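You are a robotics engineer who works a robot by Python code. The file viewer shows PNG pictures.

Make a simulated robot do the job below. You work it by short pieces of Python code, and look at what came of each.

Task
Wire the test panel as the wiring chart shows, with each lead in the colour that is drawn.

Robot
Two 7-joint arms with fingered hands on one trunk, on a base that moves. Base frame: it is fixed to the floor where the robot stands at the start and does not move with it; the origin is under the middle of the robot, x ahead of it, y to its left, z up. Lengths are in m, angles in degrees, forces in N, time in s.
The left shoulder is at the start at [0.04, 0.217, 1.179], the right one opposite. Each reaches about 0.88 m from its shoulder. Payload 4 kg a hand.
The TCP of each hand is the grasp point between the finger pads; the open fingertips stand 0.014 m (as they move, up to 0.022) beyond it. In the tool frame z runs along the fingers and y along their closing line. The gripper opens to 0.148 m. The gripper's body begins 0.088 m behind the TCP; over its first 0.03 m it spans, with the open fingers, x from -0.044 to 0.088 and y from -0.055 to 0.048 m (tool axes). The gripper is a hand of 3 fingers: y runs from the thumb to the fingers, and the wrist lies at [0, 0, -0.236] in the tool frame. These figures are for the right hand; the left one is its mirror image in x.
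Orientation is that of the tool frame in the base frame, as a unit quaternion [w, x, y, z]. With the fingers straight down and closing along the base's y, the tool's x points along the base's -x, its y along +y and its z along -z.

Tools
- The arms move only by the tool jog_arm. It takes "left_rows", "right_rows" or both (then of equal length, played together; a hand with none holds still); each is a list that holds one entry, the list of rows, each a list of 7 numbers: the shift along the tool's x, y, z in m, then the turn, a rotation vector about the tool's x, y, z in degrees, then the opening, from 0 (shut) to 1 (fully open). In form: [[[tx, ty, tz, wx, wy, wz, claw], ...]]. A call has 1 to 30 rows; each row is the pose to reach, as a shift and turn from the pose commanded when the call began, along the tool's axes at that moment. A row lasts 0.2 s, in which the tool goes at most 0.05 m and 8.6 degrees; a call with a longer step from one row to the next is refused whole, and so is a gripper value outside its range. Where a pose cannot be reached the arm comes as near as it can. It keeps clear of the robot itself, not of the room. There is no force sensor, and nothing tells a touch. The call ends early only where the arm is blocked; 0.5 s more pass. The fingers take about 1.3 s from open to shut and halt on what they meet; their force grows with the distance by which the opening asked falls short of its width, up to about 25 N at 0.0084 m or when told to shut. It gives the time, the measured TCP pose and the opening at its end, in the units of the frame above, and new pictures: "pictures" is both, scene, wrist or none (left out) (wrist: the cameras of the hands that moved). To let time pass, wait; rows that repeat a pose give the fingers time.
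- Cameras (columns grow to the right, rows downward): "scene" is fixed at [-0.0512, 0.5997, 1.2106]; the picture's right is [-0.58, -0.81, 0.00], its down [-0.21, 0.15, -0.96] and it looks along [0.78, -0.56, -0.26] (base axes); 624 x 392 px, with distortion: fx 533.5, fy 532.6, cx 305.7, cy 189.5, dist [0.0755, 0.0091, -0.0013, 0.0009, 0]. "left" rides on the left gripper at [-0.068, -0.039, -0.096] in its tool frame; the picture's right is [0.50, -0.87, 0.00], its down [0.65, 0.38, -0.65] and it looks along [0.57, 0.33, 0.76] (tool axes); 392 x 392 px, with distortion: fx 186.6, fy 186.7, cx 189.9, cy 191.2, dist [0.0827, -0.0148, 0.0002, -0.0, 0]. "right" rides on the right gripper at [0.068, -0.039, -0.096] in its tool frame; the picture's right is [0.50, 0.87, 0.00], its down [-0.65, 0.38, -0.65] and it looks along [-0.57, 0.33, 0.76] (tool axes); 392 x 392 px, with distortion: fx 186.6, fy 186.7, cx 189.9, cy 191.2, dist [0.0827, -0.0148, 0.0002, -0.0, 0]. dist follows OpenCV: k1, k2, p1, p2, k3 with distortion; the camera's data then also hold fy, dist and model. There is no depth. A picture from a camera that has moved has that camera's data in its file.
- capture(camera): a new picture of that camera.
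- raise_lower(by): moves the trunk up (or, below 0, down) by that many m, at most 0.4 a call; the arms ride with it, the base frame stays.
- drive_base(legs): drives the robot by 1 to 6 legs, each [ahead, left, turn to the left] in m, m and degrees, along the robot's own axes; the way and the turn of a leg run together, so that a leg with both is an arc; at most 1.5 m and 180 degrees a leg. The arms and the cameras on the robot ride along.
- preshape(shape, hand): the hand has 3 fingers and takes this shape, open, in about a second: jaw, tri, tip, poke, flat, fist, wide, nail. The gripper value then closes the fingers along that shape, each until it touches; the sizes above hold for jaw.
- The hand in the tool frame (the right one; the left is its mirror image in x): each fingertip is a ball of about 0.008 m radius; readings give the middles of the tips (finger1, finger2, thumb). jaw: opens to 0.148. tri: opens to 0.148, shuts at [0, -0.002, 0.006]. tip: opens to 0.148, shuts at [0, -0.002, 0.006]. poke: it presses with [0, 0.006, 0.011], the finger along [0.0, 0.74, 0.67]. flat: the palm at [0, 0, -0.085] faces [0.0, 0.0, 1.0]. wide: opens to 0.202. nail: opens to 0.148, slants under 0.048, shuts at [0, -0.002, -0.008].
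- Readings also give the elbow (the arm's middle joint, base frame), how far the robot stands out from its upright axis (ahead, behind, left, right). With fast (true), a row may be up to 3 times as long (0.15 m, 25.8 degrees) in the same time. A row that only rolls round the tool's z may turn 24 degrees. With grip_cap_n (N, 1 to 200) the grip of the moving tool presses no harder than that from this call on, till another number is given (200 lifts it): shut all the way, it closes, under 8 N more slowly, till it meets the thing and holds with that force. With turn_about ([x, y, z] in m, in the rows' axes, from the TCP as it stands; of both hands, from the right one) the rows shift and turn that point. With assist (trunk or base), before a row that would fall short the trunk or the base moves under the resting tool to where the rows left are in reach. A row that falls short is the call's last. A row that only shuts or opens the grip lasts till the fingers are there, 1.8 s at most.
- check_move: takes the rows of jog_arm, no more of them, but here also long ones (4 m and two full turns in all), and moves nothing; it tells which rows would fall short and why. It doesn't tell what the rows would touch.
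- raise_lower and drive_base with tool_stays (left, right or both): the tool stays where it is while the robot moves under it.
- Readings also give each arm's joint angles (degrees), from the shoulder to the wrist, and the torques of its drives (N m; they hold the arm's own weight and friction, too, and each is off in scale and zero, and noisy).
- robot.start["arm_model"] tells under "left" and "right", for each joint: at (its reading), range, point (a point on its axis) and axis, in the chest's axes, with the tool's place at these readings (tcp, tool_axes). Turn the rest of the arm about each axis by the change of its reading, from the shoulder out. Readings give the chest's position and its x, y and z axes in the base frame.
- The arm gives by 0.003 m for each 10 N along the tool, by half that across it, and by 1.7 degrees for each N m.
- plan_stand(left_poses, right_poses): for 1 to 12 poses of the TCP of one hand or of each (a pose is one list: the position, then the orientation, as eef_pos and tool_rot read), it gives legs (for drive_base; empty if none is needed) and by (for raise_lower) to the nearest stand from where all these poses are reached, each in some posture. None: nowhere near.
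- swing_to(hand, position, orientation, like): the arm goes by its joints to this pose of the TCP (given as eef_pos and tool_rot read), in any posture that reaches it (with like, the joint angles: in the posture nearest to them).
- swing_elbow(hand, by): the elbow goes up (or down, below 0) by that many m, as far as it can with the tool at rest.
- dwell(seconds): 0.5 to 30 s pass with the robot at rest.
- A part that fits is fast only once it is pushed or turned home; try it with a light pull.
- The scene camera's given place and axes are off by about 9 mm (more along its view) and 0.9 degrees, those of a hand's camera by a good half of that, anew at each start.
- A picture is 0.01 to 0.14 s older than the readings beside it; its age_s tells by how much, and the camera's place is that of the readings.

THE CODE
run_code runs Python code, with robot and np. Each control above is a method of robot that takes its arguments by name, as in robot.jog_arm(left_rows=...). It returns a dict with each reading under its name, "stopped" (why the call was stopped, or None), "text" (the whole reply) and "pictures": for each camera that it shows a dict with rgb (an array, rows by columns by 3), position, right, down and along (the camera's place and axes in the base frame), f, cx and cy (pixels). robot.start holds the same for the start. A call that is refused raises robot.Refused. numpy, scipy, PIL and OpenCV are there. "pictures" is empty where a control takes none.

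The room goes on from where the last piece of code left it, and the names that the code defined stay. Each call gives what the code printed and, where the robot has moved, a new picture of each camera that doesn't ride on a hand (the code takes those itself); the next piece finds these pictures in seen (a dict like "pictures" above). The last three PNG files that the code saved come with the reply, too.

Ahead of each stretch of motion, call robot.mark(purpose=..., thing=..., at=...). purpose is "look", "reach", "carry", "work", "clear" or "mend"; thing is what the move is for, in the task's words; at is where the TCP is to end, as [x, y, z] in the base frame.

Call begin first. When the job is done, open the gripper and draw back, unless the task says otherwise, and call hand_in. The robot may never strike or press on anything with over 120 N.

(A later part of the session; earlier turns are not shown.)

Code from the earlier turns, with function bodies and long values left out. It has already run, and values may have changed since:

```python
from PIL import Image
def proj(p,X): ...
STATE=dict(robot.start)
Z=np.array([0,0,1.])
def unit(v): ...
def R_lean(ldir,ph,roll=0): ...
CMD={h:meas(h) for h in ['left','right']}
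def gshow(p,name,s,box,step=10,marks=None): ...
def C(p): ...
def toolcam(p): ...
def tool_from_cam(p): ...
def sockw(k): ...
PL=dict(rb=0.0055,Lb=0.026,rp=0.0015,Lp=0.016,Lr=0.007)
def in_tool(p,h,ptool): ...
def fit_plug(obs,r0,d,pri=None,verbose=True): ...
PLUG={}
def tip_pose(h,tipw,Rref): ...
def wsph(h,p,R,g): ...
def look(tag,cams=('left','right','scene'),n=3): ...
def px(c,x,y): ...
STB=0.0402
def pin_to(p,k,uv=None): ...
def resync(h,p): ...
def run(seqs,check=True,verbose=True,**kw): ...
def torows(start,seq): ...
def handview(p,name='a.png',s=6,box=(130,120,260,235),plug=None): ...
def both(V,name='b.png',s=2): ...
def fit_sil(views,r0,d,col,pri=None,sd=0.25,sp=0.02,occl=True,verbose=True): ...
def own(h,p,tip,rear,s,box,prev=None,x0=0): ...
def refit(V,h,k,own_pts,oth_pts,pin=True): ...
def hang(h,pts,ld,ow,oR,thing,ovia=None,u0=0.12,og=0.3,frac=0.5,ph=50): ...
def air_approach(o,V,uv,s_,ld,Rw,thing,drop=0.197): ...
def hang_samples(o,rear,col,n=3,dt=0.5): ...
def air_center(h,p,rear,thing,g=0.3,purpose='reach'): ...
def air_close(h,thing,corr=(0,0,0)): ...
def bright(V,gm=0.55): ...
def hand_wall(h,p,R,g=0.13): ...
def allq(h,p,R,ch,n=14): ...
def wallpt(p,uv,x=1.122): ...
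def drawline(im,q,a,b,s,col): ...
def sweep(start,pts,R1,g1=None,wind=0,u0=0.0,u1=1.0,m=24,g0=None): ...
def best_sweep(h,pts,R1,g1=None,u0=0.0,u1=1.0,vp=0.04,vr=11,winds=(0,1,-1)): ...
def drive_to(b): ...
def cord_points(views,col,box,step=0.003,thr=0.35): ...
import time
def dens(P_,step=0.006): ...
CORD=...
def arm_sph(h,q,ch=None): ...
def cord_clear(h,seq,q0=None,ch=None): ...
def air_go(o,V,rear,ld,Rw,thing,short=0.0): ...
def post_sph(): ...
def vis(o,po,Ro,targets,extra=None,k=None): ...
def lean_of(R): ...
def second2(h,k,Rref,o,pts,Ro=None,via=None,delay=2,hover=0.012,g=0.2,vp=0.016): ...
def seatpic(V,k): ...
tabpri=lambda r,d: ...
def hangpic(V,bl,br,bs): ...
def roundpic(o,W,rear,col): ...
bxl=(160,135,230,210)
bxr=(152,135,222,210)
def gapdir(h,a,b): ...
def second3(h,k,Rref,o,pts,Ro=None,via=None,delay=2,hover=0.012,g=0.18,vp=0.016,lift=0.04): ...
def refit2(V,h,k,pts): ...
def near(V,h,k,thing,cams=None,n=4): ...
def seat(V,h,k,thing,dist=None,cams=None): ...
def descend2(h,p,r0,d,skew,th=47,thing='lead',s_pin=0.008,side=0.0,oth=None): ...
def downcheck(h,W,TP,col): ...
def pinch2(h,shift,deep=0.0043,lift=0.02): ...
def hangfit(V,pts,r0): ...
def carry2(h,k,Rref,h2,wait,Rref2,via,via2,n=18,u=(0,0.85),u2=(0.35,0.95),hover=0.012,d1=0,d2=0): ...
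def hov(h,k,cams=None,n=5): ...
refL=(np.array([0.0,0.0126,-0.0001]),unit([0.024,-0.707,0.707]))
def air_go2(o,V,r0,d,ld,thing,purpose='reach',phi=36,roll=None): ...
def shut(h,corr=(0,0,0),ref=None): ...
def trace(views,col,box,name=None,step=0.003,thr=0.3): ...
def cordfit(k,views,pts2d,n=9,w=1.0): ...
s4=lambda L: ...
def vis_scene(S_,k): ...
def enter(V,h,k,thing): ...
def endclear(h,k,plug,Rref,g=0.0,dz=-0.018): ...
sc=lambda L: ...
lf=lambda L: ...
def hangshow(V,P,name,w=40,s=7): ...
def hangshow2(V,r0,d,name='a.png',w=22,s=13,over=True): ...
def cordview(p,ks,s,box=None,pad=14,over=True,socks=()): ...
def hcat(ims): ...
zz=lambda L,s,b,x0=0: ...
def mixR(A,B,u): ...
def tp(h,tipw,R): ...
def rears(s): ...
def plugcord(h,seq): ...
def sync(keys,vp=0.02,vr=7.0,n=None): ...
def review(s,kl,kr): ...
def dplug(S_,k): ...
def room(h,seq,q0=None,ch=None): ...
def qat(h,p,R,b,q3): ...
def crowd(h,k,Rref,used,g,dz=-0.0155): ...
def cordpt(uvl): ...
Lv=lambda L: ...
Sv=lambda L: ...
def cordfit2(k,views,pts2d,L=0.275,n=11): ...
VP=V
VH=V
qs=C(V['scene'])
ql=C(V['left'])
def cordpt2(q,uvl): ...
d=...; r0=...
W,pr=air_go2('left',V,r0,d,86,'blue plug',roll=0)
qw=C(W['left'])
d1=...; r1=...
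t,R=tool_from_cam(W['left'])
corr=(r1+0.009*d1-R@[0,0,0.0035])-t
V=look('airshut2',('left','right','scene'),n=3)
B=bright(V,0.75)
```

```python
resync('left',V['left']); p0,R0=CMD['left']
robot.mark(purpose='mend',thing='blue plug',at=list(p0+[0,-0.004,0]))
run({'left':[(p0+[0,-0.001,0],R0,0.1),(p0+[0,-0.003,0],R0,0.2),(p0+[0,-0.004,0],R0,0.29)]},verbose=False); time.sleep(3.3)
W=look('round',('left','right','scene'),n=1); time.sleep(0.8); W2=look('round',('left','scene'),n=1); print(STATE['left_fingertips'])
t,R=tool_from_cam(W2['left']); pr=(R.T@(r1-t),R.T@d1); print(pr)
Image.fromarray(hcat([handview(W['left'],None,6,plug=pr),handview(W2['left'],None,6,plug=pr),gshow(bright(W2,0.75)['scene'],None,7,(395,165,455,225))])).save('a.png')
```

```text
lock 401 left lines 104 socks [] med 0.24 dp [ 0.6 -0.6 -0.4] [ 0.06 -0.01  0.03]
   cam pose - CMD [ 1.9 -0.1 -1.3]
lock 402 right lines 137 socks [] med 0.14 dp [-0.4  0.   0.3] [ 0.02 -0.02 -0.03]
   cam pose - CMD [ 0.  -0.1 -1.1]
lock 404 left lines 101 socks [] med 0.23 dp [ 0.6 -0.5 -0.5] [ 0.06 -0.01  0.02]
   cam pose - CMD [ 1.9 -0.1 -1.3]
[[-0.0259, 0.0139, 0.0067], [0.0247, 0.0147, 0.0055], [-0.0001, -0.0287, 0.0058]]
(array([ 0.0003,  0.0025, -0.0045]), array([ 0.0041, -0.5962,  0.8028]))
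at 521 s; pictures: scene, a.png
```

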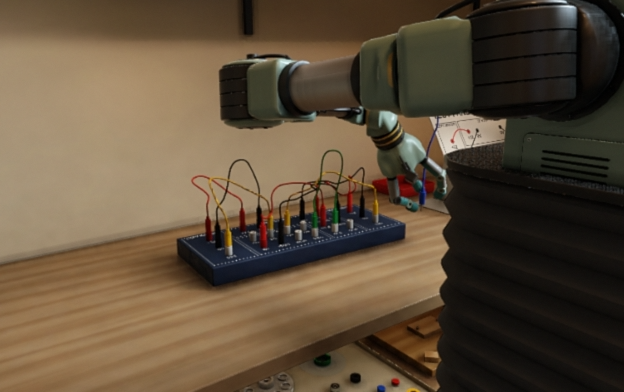

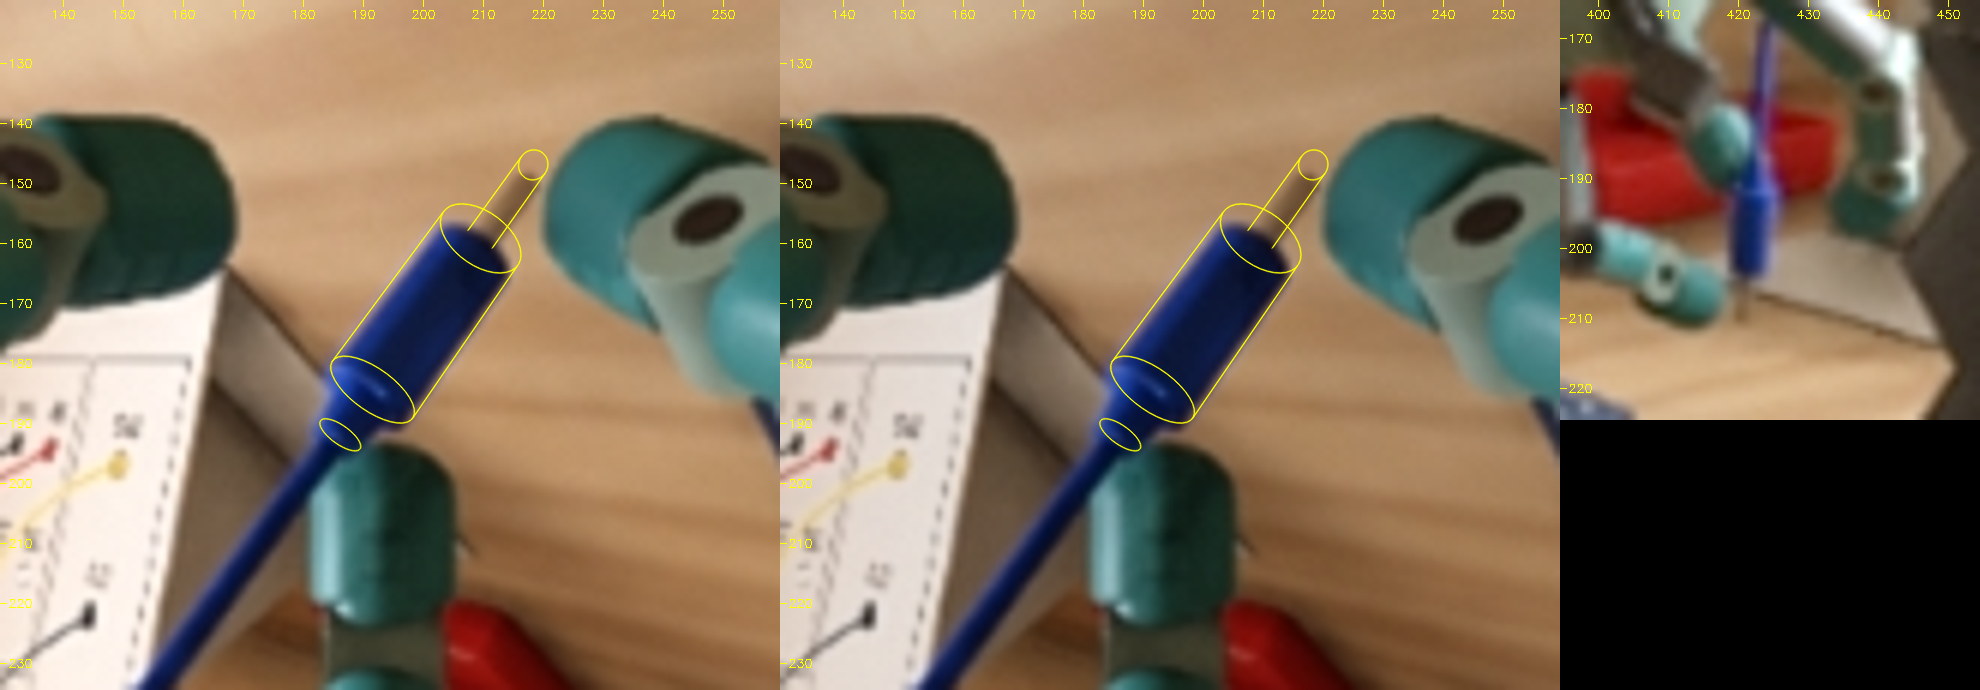

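```python
p=W2['left']; tc=toolcam(p); sc_=in_tool(W2['scene'],'left',p); tips=np.array(STATE['left_fingertips'])
print('tips in scene',proj(sc_,tips).round(1))
gshow(bright(W2,0.75)['scene'],'b.png',18,(400,175,450,220),step=5)
tcr=dict(tc); tcr['rgb']=p['rgb']; dv=R.T@(-Z)
r2,d2=fit_sil([tcr],*pr,'blue',pri=lambda r,d:(d-dv)/0.03,sp=0.004)
handview(p,'a.png',9,(160,130,240,210),plug=(r2,d2)); print(proj(sc_,[r2,r2+0.026*d2]).round(1))
```

```text
tips in scene [[436.7 194.4]
 [418.9 188.3]
 [414.  205.7]]
sil fit rear [0.0097 0.0089 0.0083] d [ 0.013 -0.6    0.8  ]
[[422.8 192.7]
 [421.9 204.8]]
at 521 s; pictures: b.png, a.png
```

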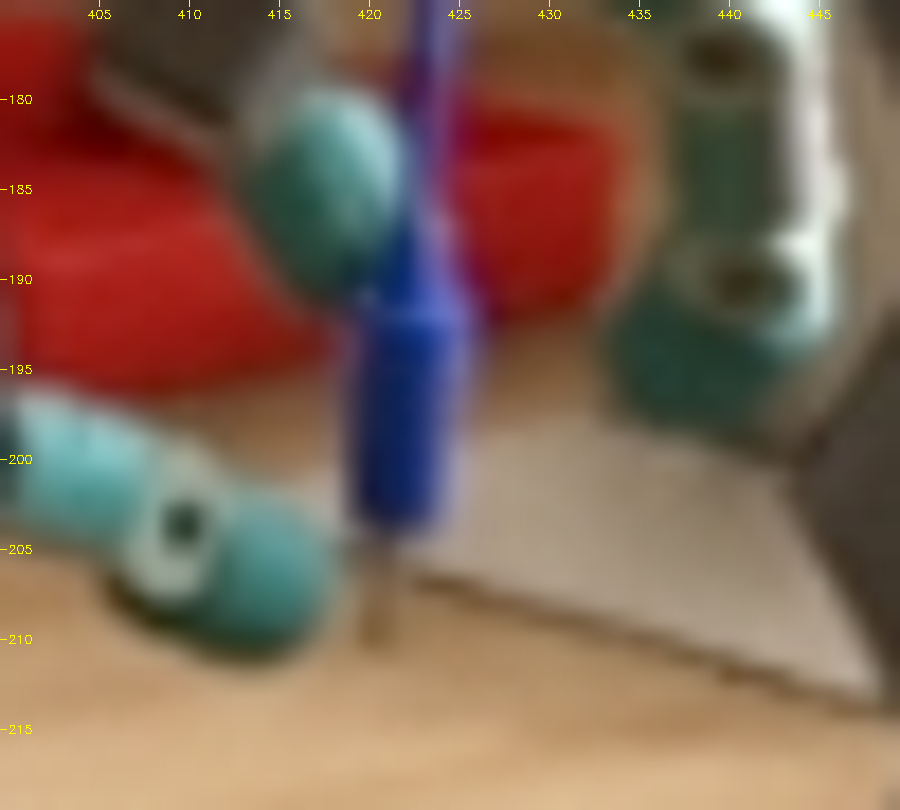

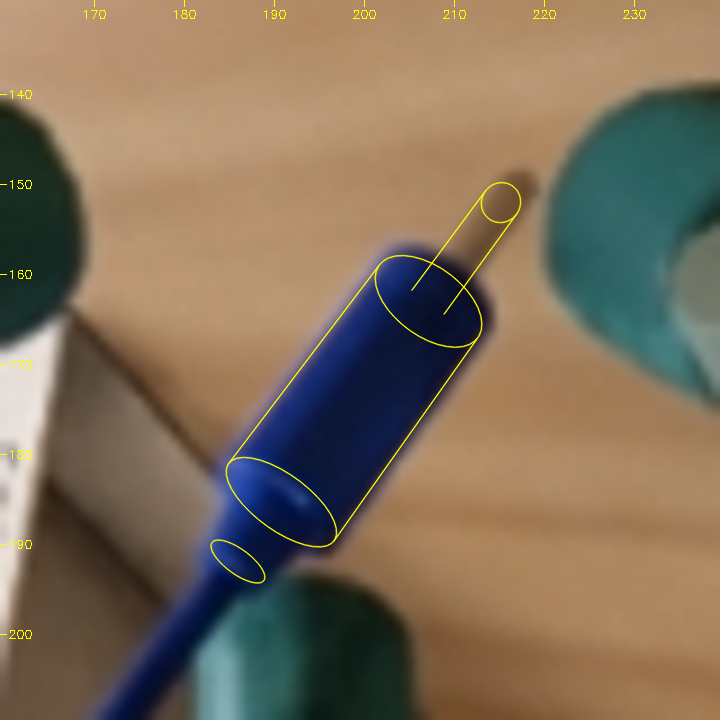

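```python
rc_=in_tool(W['right'],'left',p); qr=C(W['right'])
gshow(bright(W,0.75)['right'],'b.png',8,(70,0,170,90))
obs=[(tc,STB,np.array(px('left',519,187)),0.4),(tc,0,np.array(px('left',280,507)),0.6),(tc,'axis',np.array(px('left',120,700)),1.5),(sc_,0,np.array([422.2,191.8]),0.8),(sc_,PL['Lb'],np.array([421.3,203.6]),0.8),(sc_,STB,np.array([420.5,210.0]),0.8)]
r2,d2=fit_plug(obs,*pr,lambda r,d:(d-dv)/0.05)
print('world',t+R@r2,R@d2,'cord in right',proj(rc_,[r2-s_*d2 for s_ in (0.02,0.03,0.04,0.05)]).round(1))
handview(p,'a.png',9,(160,130,240,210),plug=(r2,d2))
```

```text
rear [ 4.1  5.6 -0.2] d [ 0.022 -0.608  0.793] phi 37.5 tipball [  4.9 -18.8  31.7] sd 2.36 res [-0.   0.  -0.4 -0.2 -0.7 -0.2 -0.3 -0.3  0.2 -0.   0.4  0.7 -0.2 -0.2]
world [ 0.6665 -0.2124  0.9311] [ 0.0339  0.0132 -0.9993] cord in right [[ 91.   -0.2]
 [ 97.6   5.7]
 [104.4  11.8]
 [111.4  18.1]]
at 521 s; pictures: b.png, a.png
```

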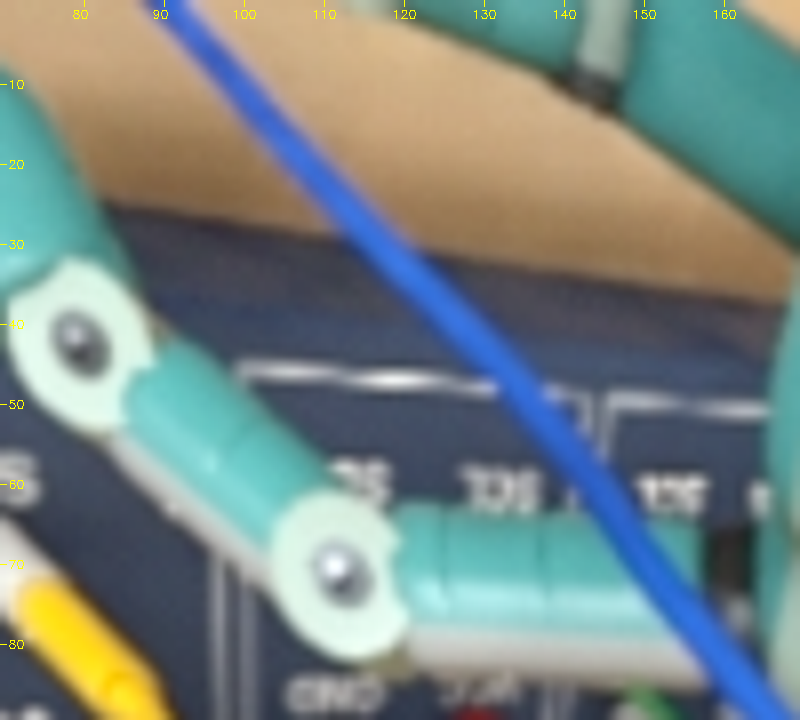

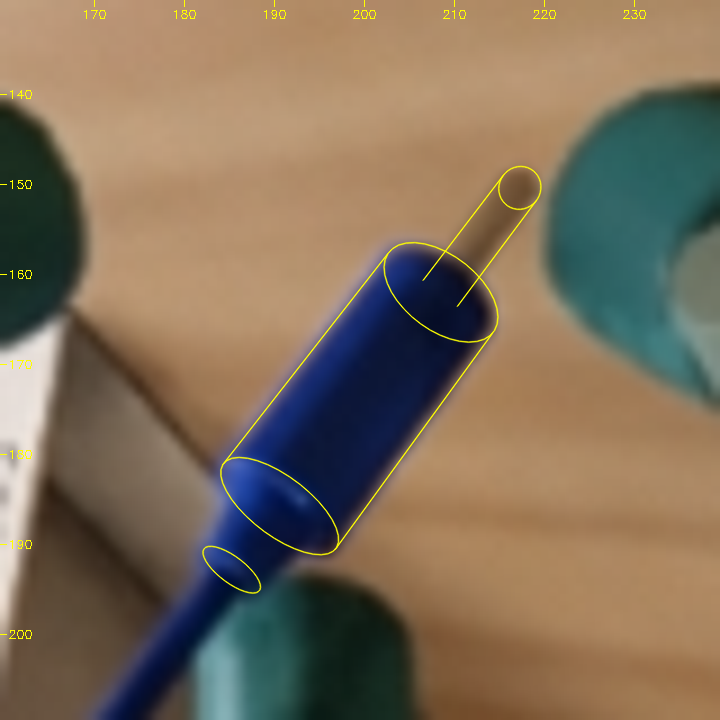

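```python
resync('left',p); p0,R0=CMD['left']; c=R@(r2-np.array([0,0.0043,-0.0038])); print(c*1000)
robot.mark(purpose='mend',thing='blue plug',at=list(p0+c))
run({'left':[(p0+0.6*c,R0,0.27),(p0+c,R0,0.23),(p0+c,R0,0.19),(p0+c,R0,0.15),(p0+c,R0,0.11),(p0+c,R0,0.06),(p0+c,R0,0.0)]},verbose=False); time.sleep(0.8)
V=look('airshut',('left','right','scene'),n=3); print(STATE['left_fingertips'],STATE['left_finger_gap']); PLUG['left']=(np.array([-0.0001,0.002,-0.0047]),unit([0,-0.27,0.96]))
B=bright(V,0.75); Image.fromarray(np.hstack([handview(B['left'],None,8,bxl,PLUG['left']),handview(B['right'],None,8,bxr,PLUG['right']),np.array(Image.fromarray(V['left']['rgb']).resize((600,600),Image.BICUBIC))])).save('a.png')
```

```text
[ 3.8471 -3.5182 -2.0689]
lock 406 left lines 89 socks [] med 0.23 dp [-0.3  0.5  0.6] [-0.05  0.03 -0.01]
   cam pose - CMD [-1.9  0.4  1.1]
lock 407 right lines 140 socks [] med 0.15 dp [-0.3  0.1  0.1] [ 0.02 -0.03 -0.04]
   cam pose - CMD [ 0.1 -0.  -1.3]
[[-0.0098, 0.0045, 0.0025], [0.0089, 0.0043, 0.003], [0.0005, -0.0121, 0.0028]] 0.0192
at 524 s; pictures: scene, a.png
```

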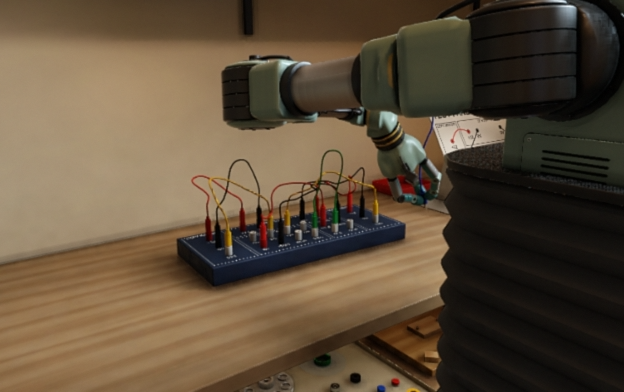

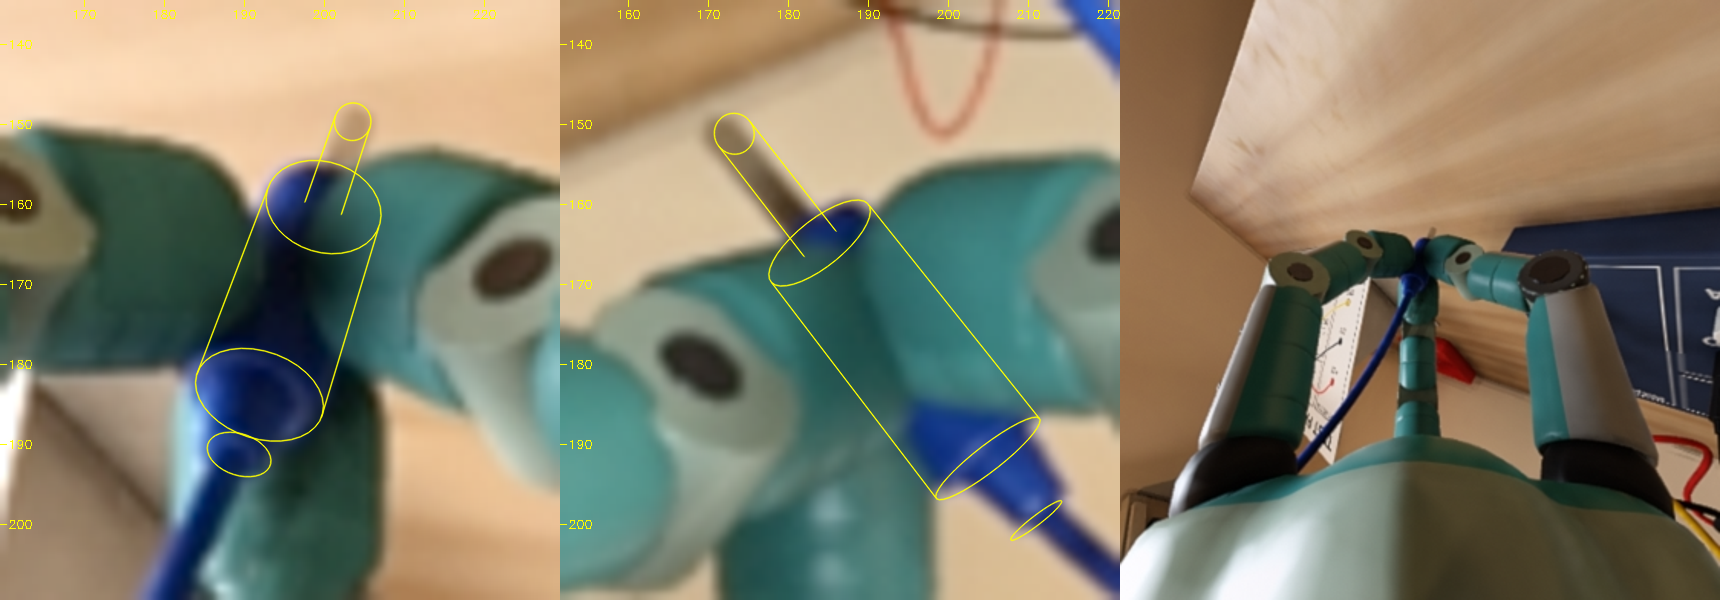

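```python
own('left',V['left'],(355,125),(256,390),8,bxl); own('right',V['right'],(729,135),(995,451),8,bxr,x0=560); VS=V
a,_=cordview(VH['right'],['yelR'],6,(55,50,225,160),over=False); b,_=cordview(V['scene'],['yelR'],7,(255,140,385,250),over=False); Image.fromarray(hcat([a,b])).save('a.png')
a,_=cordview(VH['left'],['yelR'],5,(190,190,392,350),over=False); b,_=cordview(VP['left'],['yelR'],4,(40,90,260,250),over=False); Image.fromarray(hcat([a,b])).save('b.png')
```

```text
rear [-0.7  1.8 -4.8] d [ 0.027 -0.269  0.963] phi 15.7 tipball [ 0.4 -9.  33.9] sd 1.0 res [ 0.  -0.1  0.1  0.2 -0.   0.5  0.5  0.   0.  -0.3 -0.1 -0. ]
rear [-0.1 13.7  1.7] d [ 0.043 -0.73   0.682] phi 47.0 tipball [  1.6 -15.7  29.1] sd 1.02 res [ 0.1 -0.  -0.2  0.1 -0.  -0.  -0.5 -0.3 -0.3  0.3  0.2  0.2]
at 524 s; pictures: a.png, b.png
```

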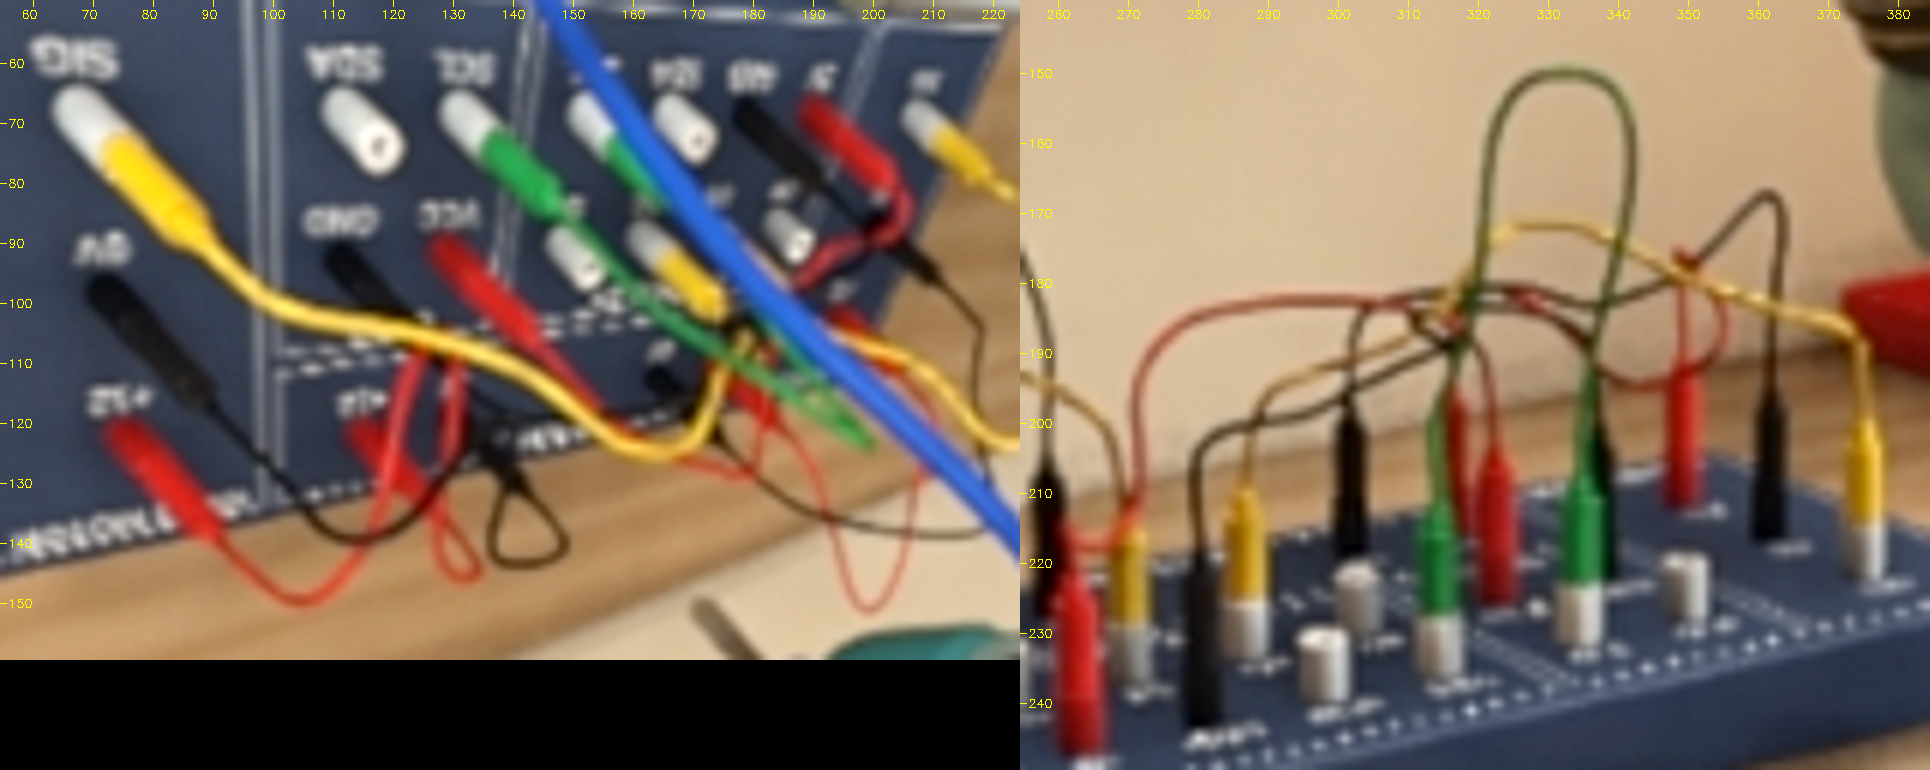

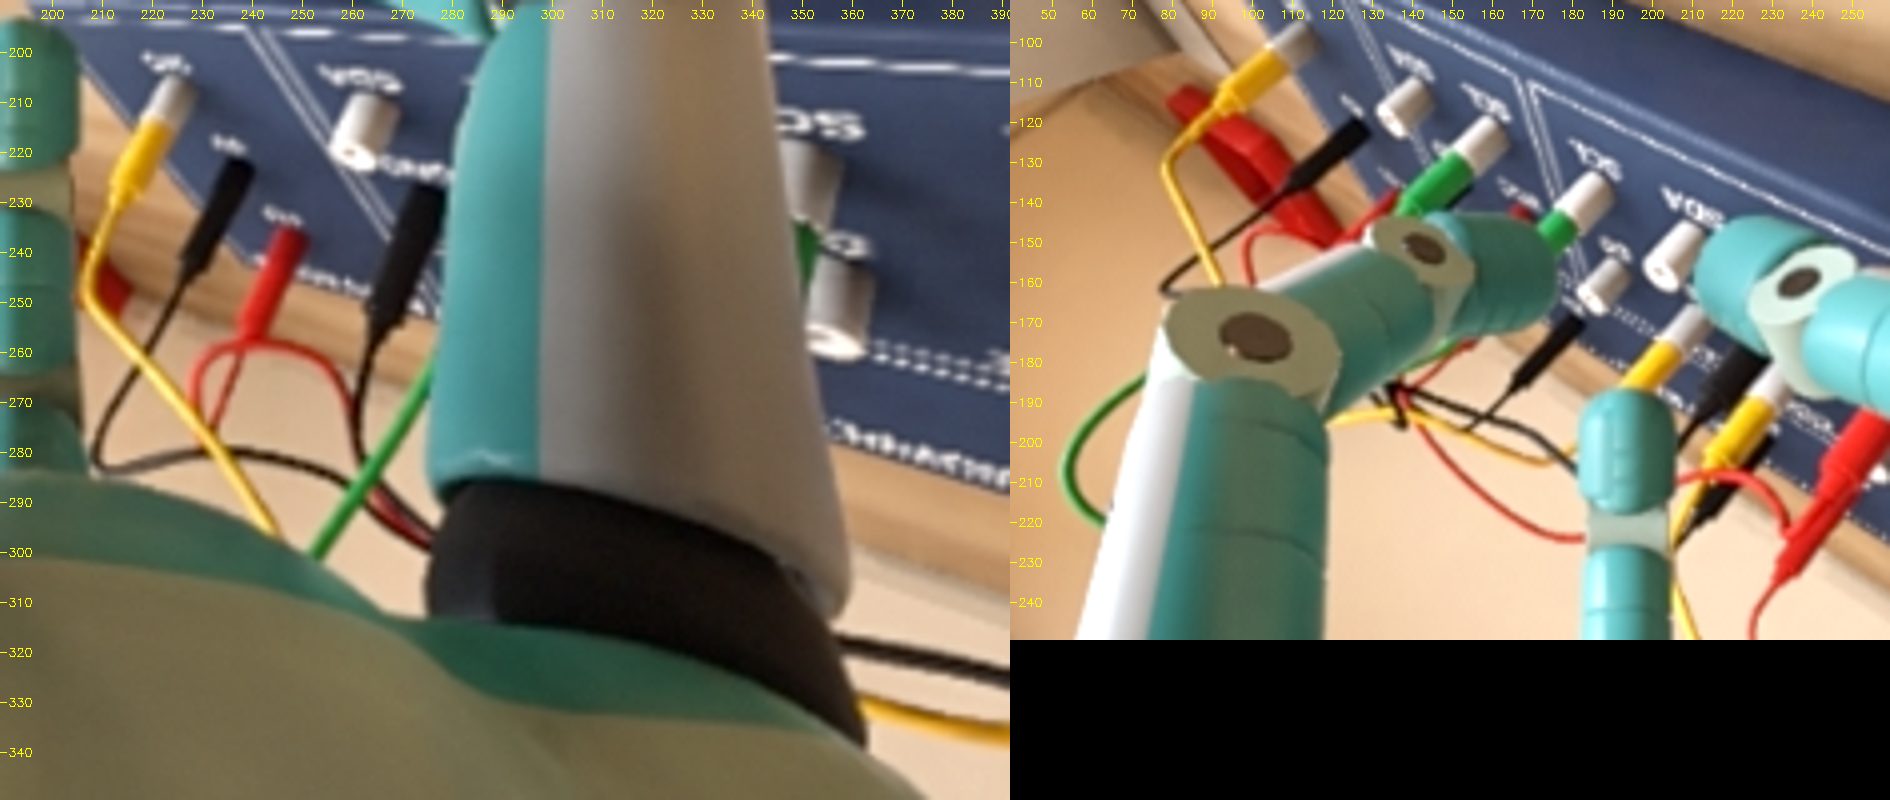

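```python
Rv=lambda L:zz(L,6,(55,50)); Sv=lambda L:zz(L,7,(255,140),1020); Lp=lambda L:zz(L,4,(40,90),1010); Lh=lambda L:zz(L,5,(190,190))
v4=[C(VH['right']),C(VS['scene']),C(VP['left']),C(VH['left'])]
cordfit2('grn',v4,[Rv([(590,245),(650,305),(740,365),(820,420),(865,443),(820,385),(770,335)]),Sv([(1437,440),(1460,350),(1482,260),(1492,150),(1520,90),(1565,72),(1610,90),(1632,160),(1615,260),(1590,380)]),Lp([(1140,378),(1085,420),(1067,470),(1095,520)]),Lh([(425,385),(370,470),(320,550)])])
cordfit2('yelR',v4,[Rv([(230,270),(290,315),(400,335),(520,375),(600,430),(660,452),(710,420),(735,350)]),Sv([(1250,430),(1280,380),(1350,360),(1420,330),(1470,265),(1540,225),(1610,240),(1690,275),(1770,310),(1850,330)]),Lp([(1170,160),(1195,230),(1218,280),(1340,420),(1400,413),(1480,440),(1545,462)]),Lh([(90,290),(150,365),(215,450),(275,530)])])
cordfit2('blkM',v4[:3],[Rv([(480,420),(560,418),(640,410),(735,325)]),Sv([(1197,480),(1215,435),(1290,420),(1370,385),(1450,348),(1470,312),(1540,315),(1590,355)]),Lp([(1390,390),(1460,405),(1530,430),(1575,470)])],L=0.23)
CORD.pop('curl',None)
```

```text
grn [[0.79, -0.083, 0.891], [0.79, -0.086, 0.921], [0.785, -0.09, 0.95], [0.777, -0.093, 0.98], [0.773, -0.091, 1.007], [0.782, -0.072, 1.02], [0.793, -0.056, 1.007], [0.794, -0.05, 0.98], [0.794, -0.047, 0.951], [0.794, -0.036, 0.924], [0.793, -0.032, 0.895]] 10.8
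yelR [[0.84, 0.005, 0.89], [0.843, -0.003, 0.918], [0.831, -0.028, 0.929], [0.821, -0.054, 0.941], [0.823, -0.077, 0.962], [0.818, -0.107, 0.96], [0.803, -0.129, 0.947], [0.791, -0.147, 0.936], [0.788, -0.169, 0.93], [0.788, -0.189, 0.926], [0.784, -0.192, 0.905]] 23.7
blkM [[0.797, 0.048, 0.891], [0.802, 0.046, 0.912], [0.81, 0.03, 0.922], [0.806, 0.005, 0.921], [0.806, -0.019, 0.926], [0.809, -0.042, 0.931], [0.818, -0.063, 0.938], [0.826, -0.084, 0.938], [0.831, -0.105, 0.929], [0.837, -0.124, 0.916], [0.832, -0.125, 0.895]] 8.9
at 524 s; pictures: none, as the robot has not moved
```

```python
def crowds(h,k,Rref,g,ks,dz=-0.0155):
    p,R=tip_pose(h,sockw(k)+[0,0,dz],Rref); S_=wsph(h,p,R,g); return [dplug(S_,u)[0] for u in ks]
for ld in (112,116,120,124,128,132):
    R=tip_pose('left',sockw('SDA'),R_lean(ld,16,0))[1]
    print(ld,round(lean_of(R)),[crowds('left','SDA',R_lean(ld,16,0),g,('GND','SCL','D6')) for g in (0,0.15,0.19)])
for ld in (228,234,240,246):
    p,R=tip_pose('right',sockw('gSDA')-[0,0,0.016],R_lean(ld,45,0))
    print(ld,round(lean_of(R)%360),[crowds('right','gSDA',R_lean(ld,45,0),g,('gSCL','gG','Rsig')) for g in (0,0.2)],qat('right',p,R,(0.218,-0.089,0),-95))
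```

```text
112 106 [[0.7, 12.2, 4.5], [-0.1, 9.9, -2.2], [0.3, 9.0, -4.5]]
116 110 [[2.7, 10.9, 5.0], [2.5, 8.3, -1.4], [3.0, 7.3, -3.6]]
120 114 [[4.9, 9.7, 5.8], [5.1, 6.5, -0.2], [5.4, 5.6, -2.1]]
124 118 [[7.0, 8.5, 6.8], [7.7, 4.8, 1.5], [7.7, 4.0, -0.2]]
128 122 [[9.2, 7.0, 7.9], [9.8, 3.2, 3.3], [10.1, 2.2, 2.0]]
132 126 [[11.3, 5.6, 9.1], [12.0, 1.8, 5.3], [12.4, 0.6, 3.7]]
228 226 [[23.2, 24.0, 27.4], [16.4, 16.9, 28.7]] (array([  43.,   30.,  -51.,  108., -157.,   76.,  168.]), np.float64(0.0))
234 232 [[24.4, 21.8, 22.6], [18.5, 14.6, 22.8]] (array([  50.,   35.,  -60.,  105., -144.,   65.,  168.]), np.float64(0.0))
240 238 [[25.5, 19.7, 16.1], [20.5, 12.3, 16.0]] (array([  62.,   38.,  -76.,  102., -129.,   51.,  168.]), np.float64(0.0))
246 244 [[26.5, 17.5, 9.6], [22.6, 10.3, 9.0]] (array([  84.,   37., -108.,   98., -103.,   26.,  168.]), np.float64(0.0))
at 524 s; pictures: none, as the robot has not moved
```

```python
resync('left',VS['left']); resync('right',VS['right']); RL0,RR0=CMD['left'][1],CMD['right'][1]; gL,gR=sockw('SDA'),sockw('gSDA')
RL1=tip_pose('left',gL,R_lean(129,16,0))[1]; RR1=tip_pose('right',gR,R_lean(246,45,0))[1]
tl=[(0.672,-0.13,0.90),(0.685,-0.04,0.90),(0.705,0.012,0.893),(0.73,0.016,0.883),(0.765,0.009,0.875),gL+[0,0,0.015]]
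tr=[(0.695,-0.228,1.06),(0.70,-0.20,0.99),(0.712,-0.165,0.925),(0.73,-0.142,0.89),(0.758,-0.127,0.874),gR+[0,0,0.012]]
ul=[0.08,0.4,0.8,1,1,1]; ur=[0.3,0.7,1,1,1,1]; vv=[0.03,0.03,0.026,0.02,0.015,0.012]
keys=[{'left':tp('left',a,mixR(RL0,RL1,u1)),'right':tp('right',b,mixR(RR0,RR1,u2)),'vp':v} for a,b,u1,u2,v in zip(tl,tr,ul,ur,vv)]
s=sync(keys); review(s,'SDA','gSDA')
t=robot.check_move(**{h+'_rows':[torows(CMD[h],s[h]+[(s[h][-1][0]-[0,0,0.04],s[h][-1][1],0)])] for h in s})['text']; print(t[:400])
print(vis_scene(np.r_[wsph('left',*s['left'][-1]),wsph('right',*s['right'][-1])],'SDA'),vis_scene(np.r_[wsph('left',*s['left'][-1]),wsph('right',*s['right'][-1])],'gSDA'))
```

```text
rows 18 hand-hand 0.084 at 17 tcp sep max 0.209
  left env (0.0168, 'GND', 17) ik 0.0 [  76.   29.  -80.   87. -130.   92.  158.]
  right env (0.0096, 'Rsig', 17) ik 0.0 [  52.   34.  -57.   98. -128.   66.  145.]
left cords {'redL': (0.089, 17, 6), 'blkL': (0.06, 17, 6), 'redR': (0.094, 2, 6), 'blkR': (0.11, 3, 6), 'yelL': (0.027, 17, 4), 'yelR': (0.02, 17, 3), 'redM': (0.02, 17, 4), 'blkM': (-0.006, 15, 3), 'grn': (0.014, 17, 12)}
left plug-cord {}
right cords {'redL': (0.225, 17, 9), 'blkL': (0.19, 17, 9), 'redR': (-0.009, 17, 13), 'blkR': (0.019, 17, 16), 'yelL': (0.172, 17, 0), 'yelR': (-0.008, 15, 13), 'redM': (0.052, 17, 9), 'blkM': (0.027, 17, 12), 'grn': (0.032, 17, 0)}
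right plug-cord {}
rear sep [0.213 0.206 0.201 0.198 0.194 0.192 0.191 0.188 0.184 0.179 0.17  0.16  0.151 0.143 0.137 0.134 0.132 0.131]
left gap [(-110, 52, 0.209), (-112, 67, 0.2), (-119, 81, 0.195), (-130, 92, 0.196), (-144, 98, 0.192), (-156, 101, 0.18), (-162, 102, 0.162), (-165, 104, 0.148), (-165, 105, 0.143)]
left seated {'tab': 0.0605, 'wall': 0.2693, 'SCL': 0.0036} opened {'tab': 0.0583, 'wall': 0.2641, 'D6': -0.0005}
right seated {'tab': 0.0475, 'wall': 0.2917, 'gSDA': -0.0002} opened {'tab': 0.0412, 'wall': 0.2868, 'panel': 0.002}
views [(0.012, 30, 0.24), (0.012, 30, 0.24)] [(0.017, 41, 0.21), (0.014, 42, 0.2)]
every row is in reach
left fingertips at the last pose, as now bent (base frame): [[0.792, -0.003, 0.865], [0.806, 0.01, 0.864], [0.789, 0.016, 0.86]]
right fingertips at the last pose, as now bent (base frame): [[0.775, -0.128, 0.861], [0.794, -0.136, 0.861], [0.782, -0.137, 0.858]]
[0.028, 0.018] [0.026, 0.017]
at 524 s; pictures: scene
```

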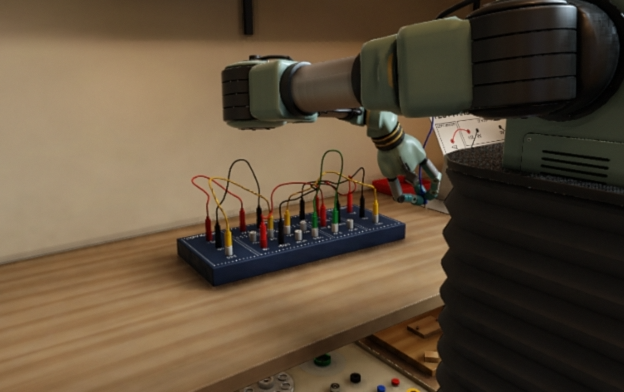

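```python
robot.mark(purpose='carry',thing='blue lead',at=list(s['left'][-1][0]))
run(s); V=hov('left','SDA',('left','right','scene'))
```

```text
left t 528.7 pos [0.7976 0.0077 0.9064] err mm [ 2.5 -0.7 -1.1] deg [-0.1  0.3  0.2] gap 0.0179 
   q [81.5, 29.8, -87.0, 88.3, -123.0, 86.5, 162.7] tips [[-0.0103, 0.0044, 0.0032], [0.0089, 0.0043, 0.003], [0.0005, -0.0121, 0.0028]]
right t 528.7 pos [ 0.783  -0.1342  0.9021] err mm [-0.2 -1.   1.3] deg [-0.4  0.1 -0. ] gap 0.0118 
   q [66.8, 39.1, -79.4, 100.5, -117.7, 49.3, 158.4] tips [[0.0103, 0.0019, 0.003], [-0.0103, 0.0022, 0.0038], [-0.0006, -0.0048, 0.0022]]
lock 409 left lines 236 socks ['SDA'] med 0.11 dp [ 1.1 -0.4 -1. ] [-0.1  -0.06  0.03]
   cam pose - CMD [ 0.5  0.  -2. ]
lock 410 right lines 190 socks [] med 0.07 dp [-0.3  0.3 -0.2] [ 0.03 -0.01  0.04]
   cam pose - CMD [-0.4 -1.4  0.3]
tip ball - hole (mm) [ 0.38 -0.06 13.04] tilt [-0.3 -0.2]
{'left': (8, (163, 132, 231, 200), 0), 'right': (10, (249, 97, 307, 155), 600), 'scene': (13, (274, 193, 320, 239), 1200)}
{'left': (8, (163, 132, 231, 200), 0), 'right': (10, (249, 97, 307, 155), 600), 'scene': (13, (274, 193, 320, 239), 1200)}
at 533 s; pictures: scene, b.png, a.png, c.png
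```

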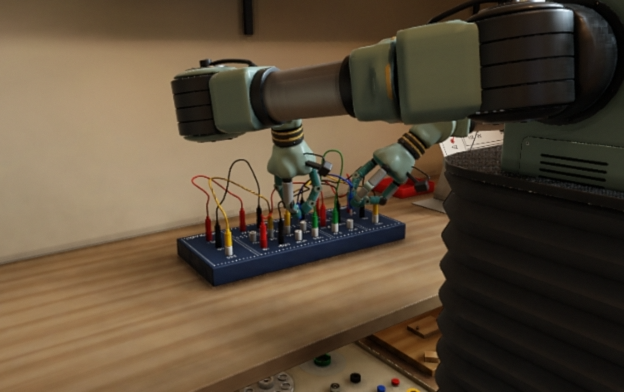

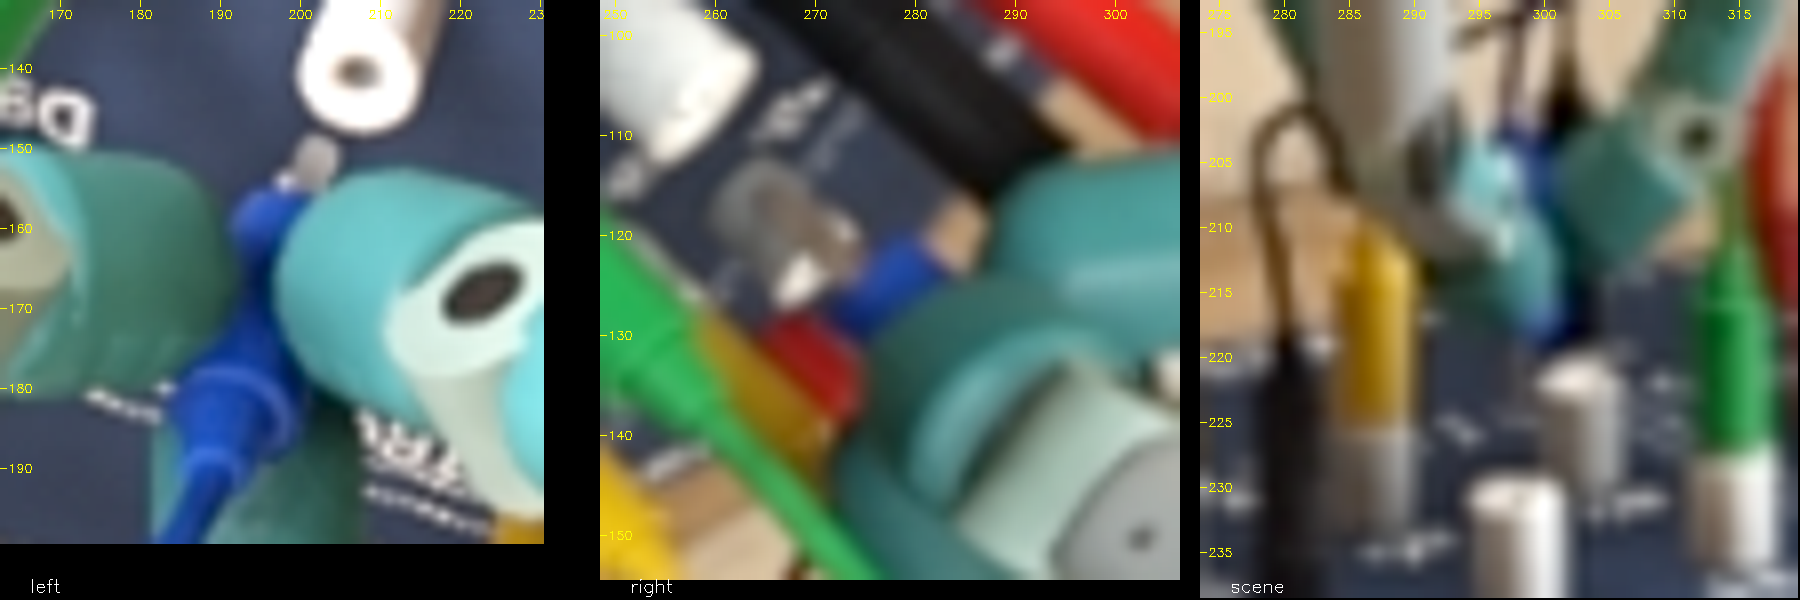

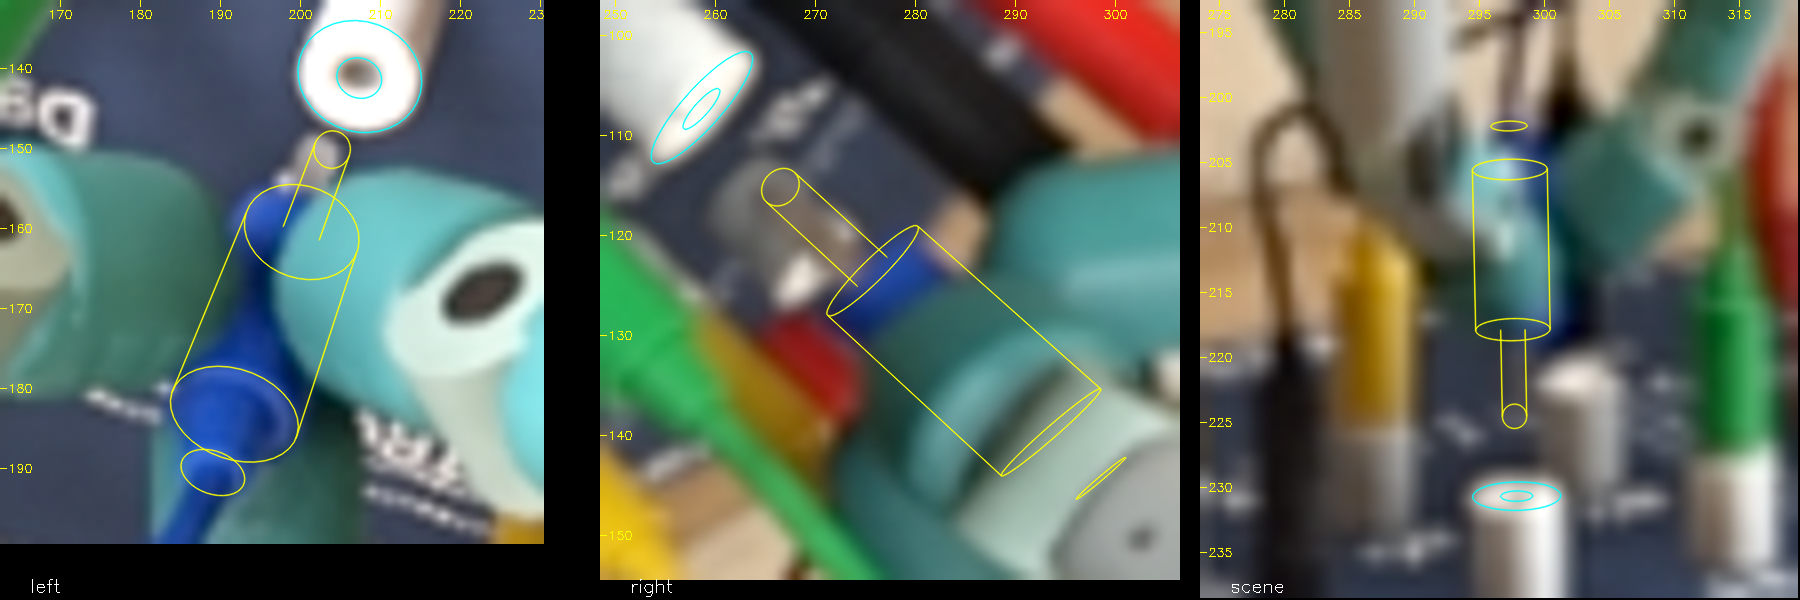

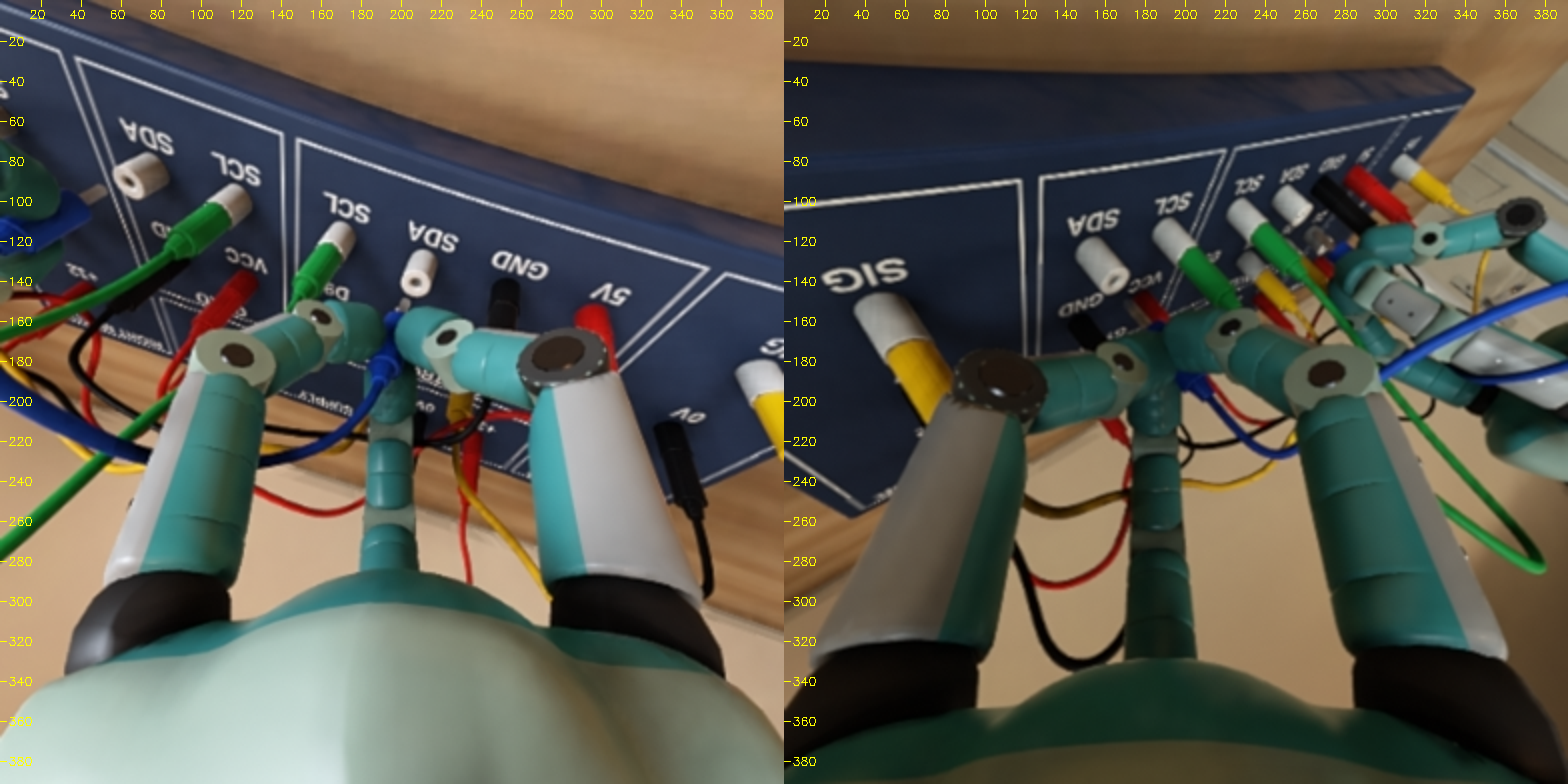

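```python
resync('left',V['left']); resync('right',V['right'])
pin_to(V['left'],'SDA',np.array(px('left',357,73)))
refit2(V,'left','SDA',{'left':{'tip':(318,154),'rear':(229,414)},'right':{'axis':(820,232),'front':(877,279)},'scene':{'axis':(1517,375)}})
V=near(V,'left','SDA','blue plug',('left','right'))
```

```text
left socket residual [0. 0.]
rear [-1.4  1.7 -5.8] d [ 0.033 -0.235  0.972] phi 13.7 tipball [-0.1 -7.8 33.2] sd 0.48 res [ 0.2 -0.3  0.2  0.4  0.2 -0.3  0.3 -0.3 -0.6  0.3  0.1  0.6  0.1 -0.4 -0.1 -0.5]
tip ball - hole (mm) [ 0.95 -0.89 14.27] tilt [ 1.3 -1.5]
lock 412 left lines 245 socks [] med 0.12 dp [0.6 0.4 0.4] [-0.1   0.01  0.05]
   cam pose - CMD [-0.  -0.3  0.1]
lock 413 right lines 193 socks [] med 0.07 dp [-0.3  0.3 -0.2] [ 0.04 -0.01  0.04]
   cam pose - CMD [-0.  -0.1  0. ]
tip ball - hole (mm) [-0.29 -0.7   3.36] tilt [ 0.2 -0.3]
   tq [19.68, 0.23, 5.46, 0.77, -0.16, -0.11, 0.02]
{'left': (11, (166, 140, 226, 200), 0), 'right': (13, (249, 96, 301, 148), 700), 'scene': (13, (274, 193, 320, 239), 1200)}
{'left': (11, (166, 140, 226, 200), 0), 'right': (13, (249, 96, 301, 148), 700), 'scene': (13, (274, 193, 320, 239), 1200)}
at 537 s; pictures: scene, b.png, a.png
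```

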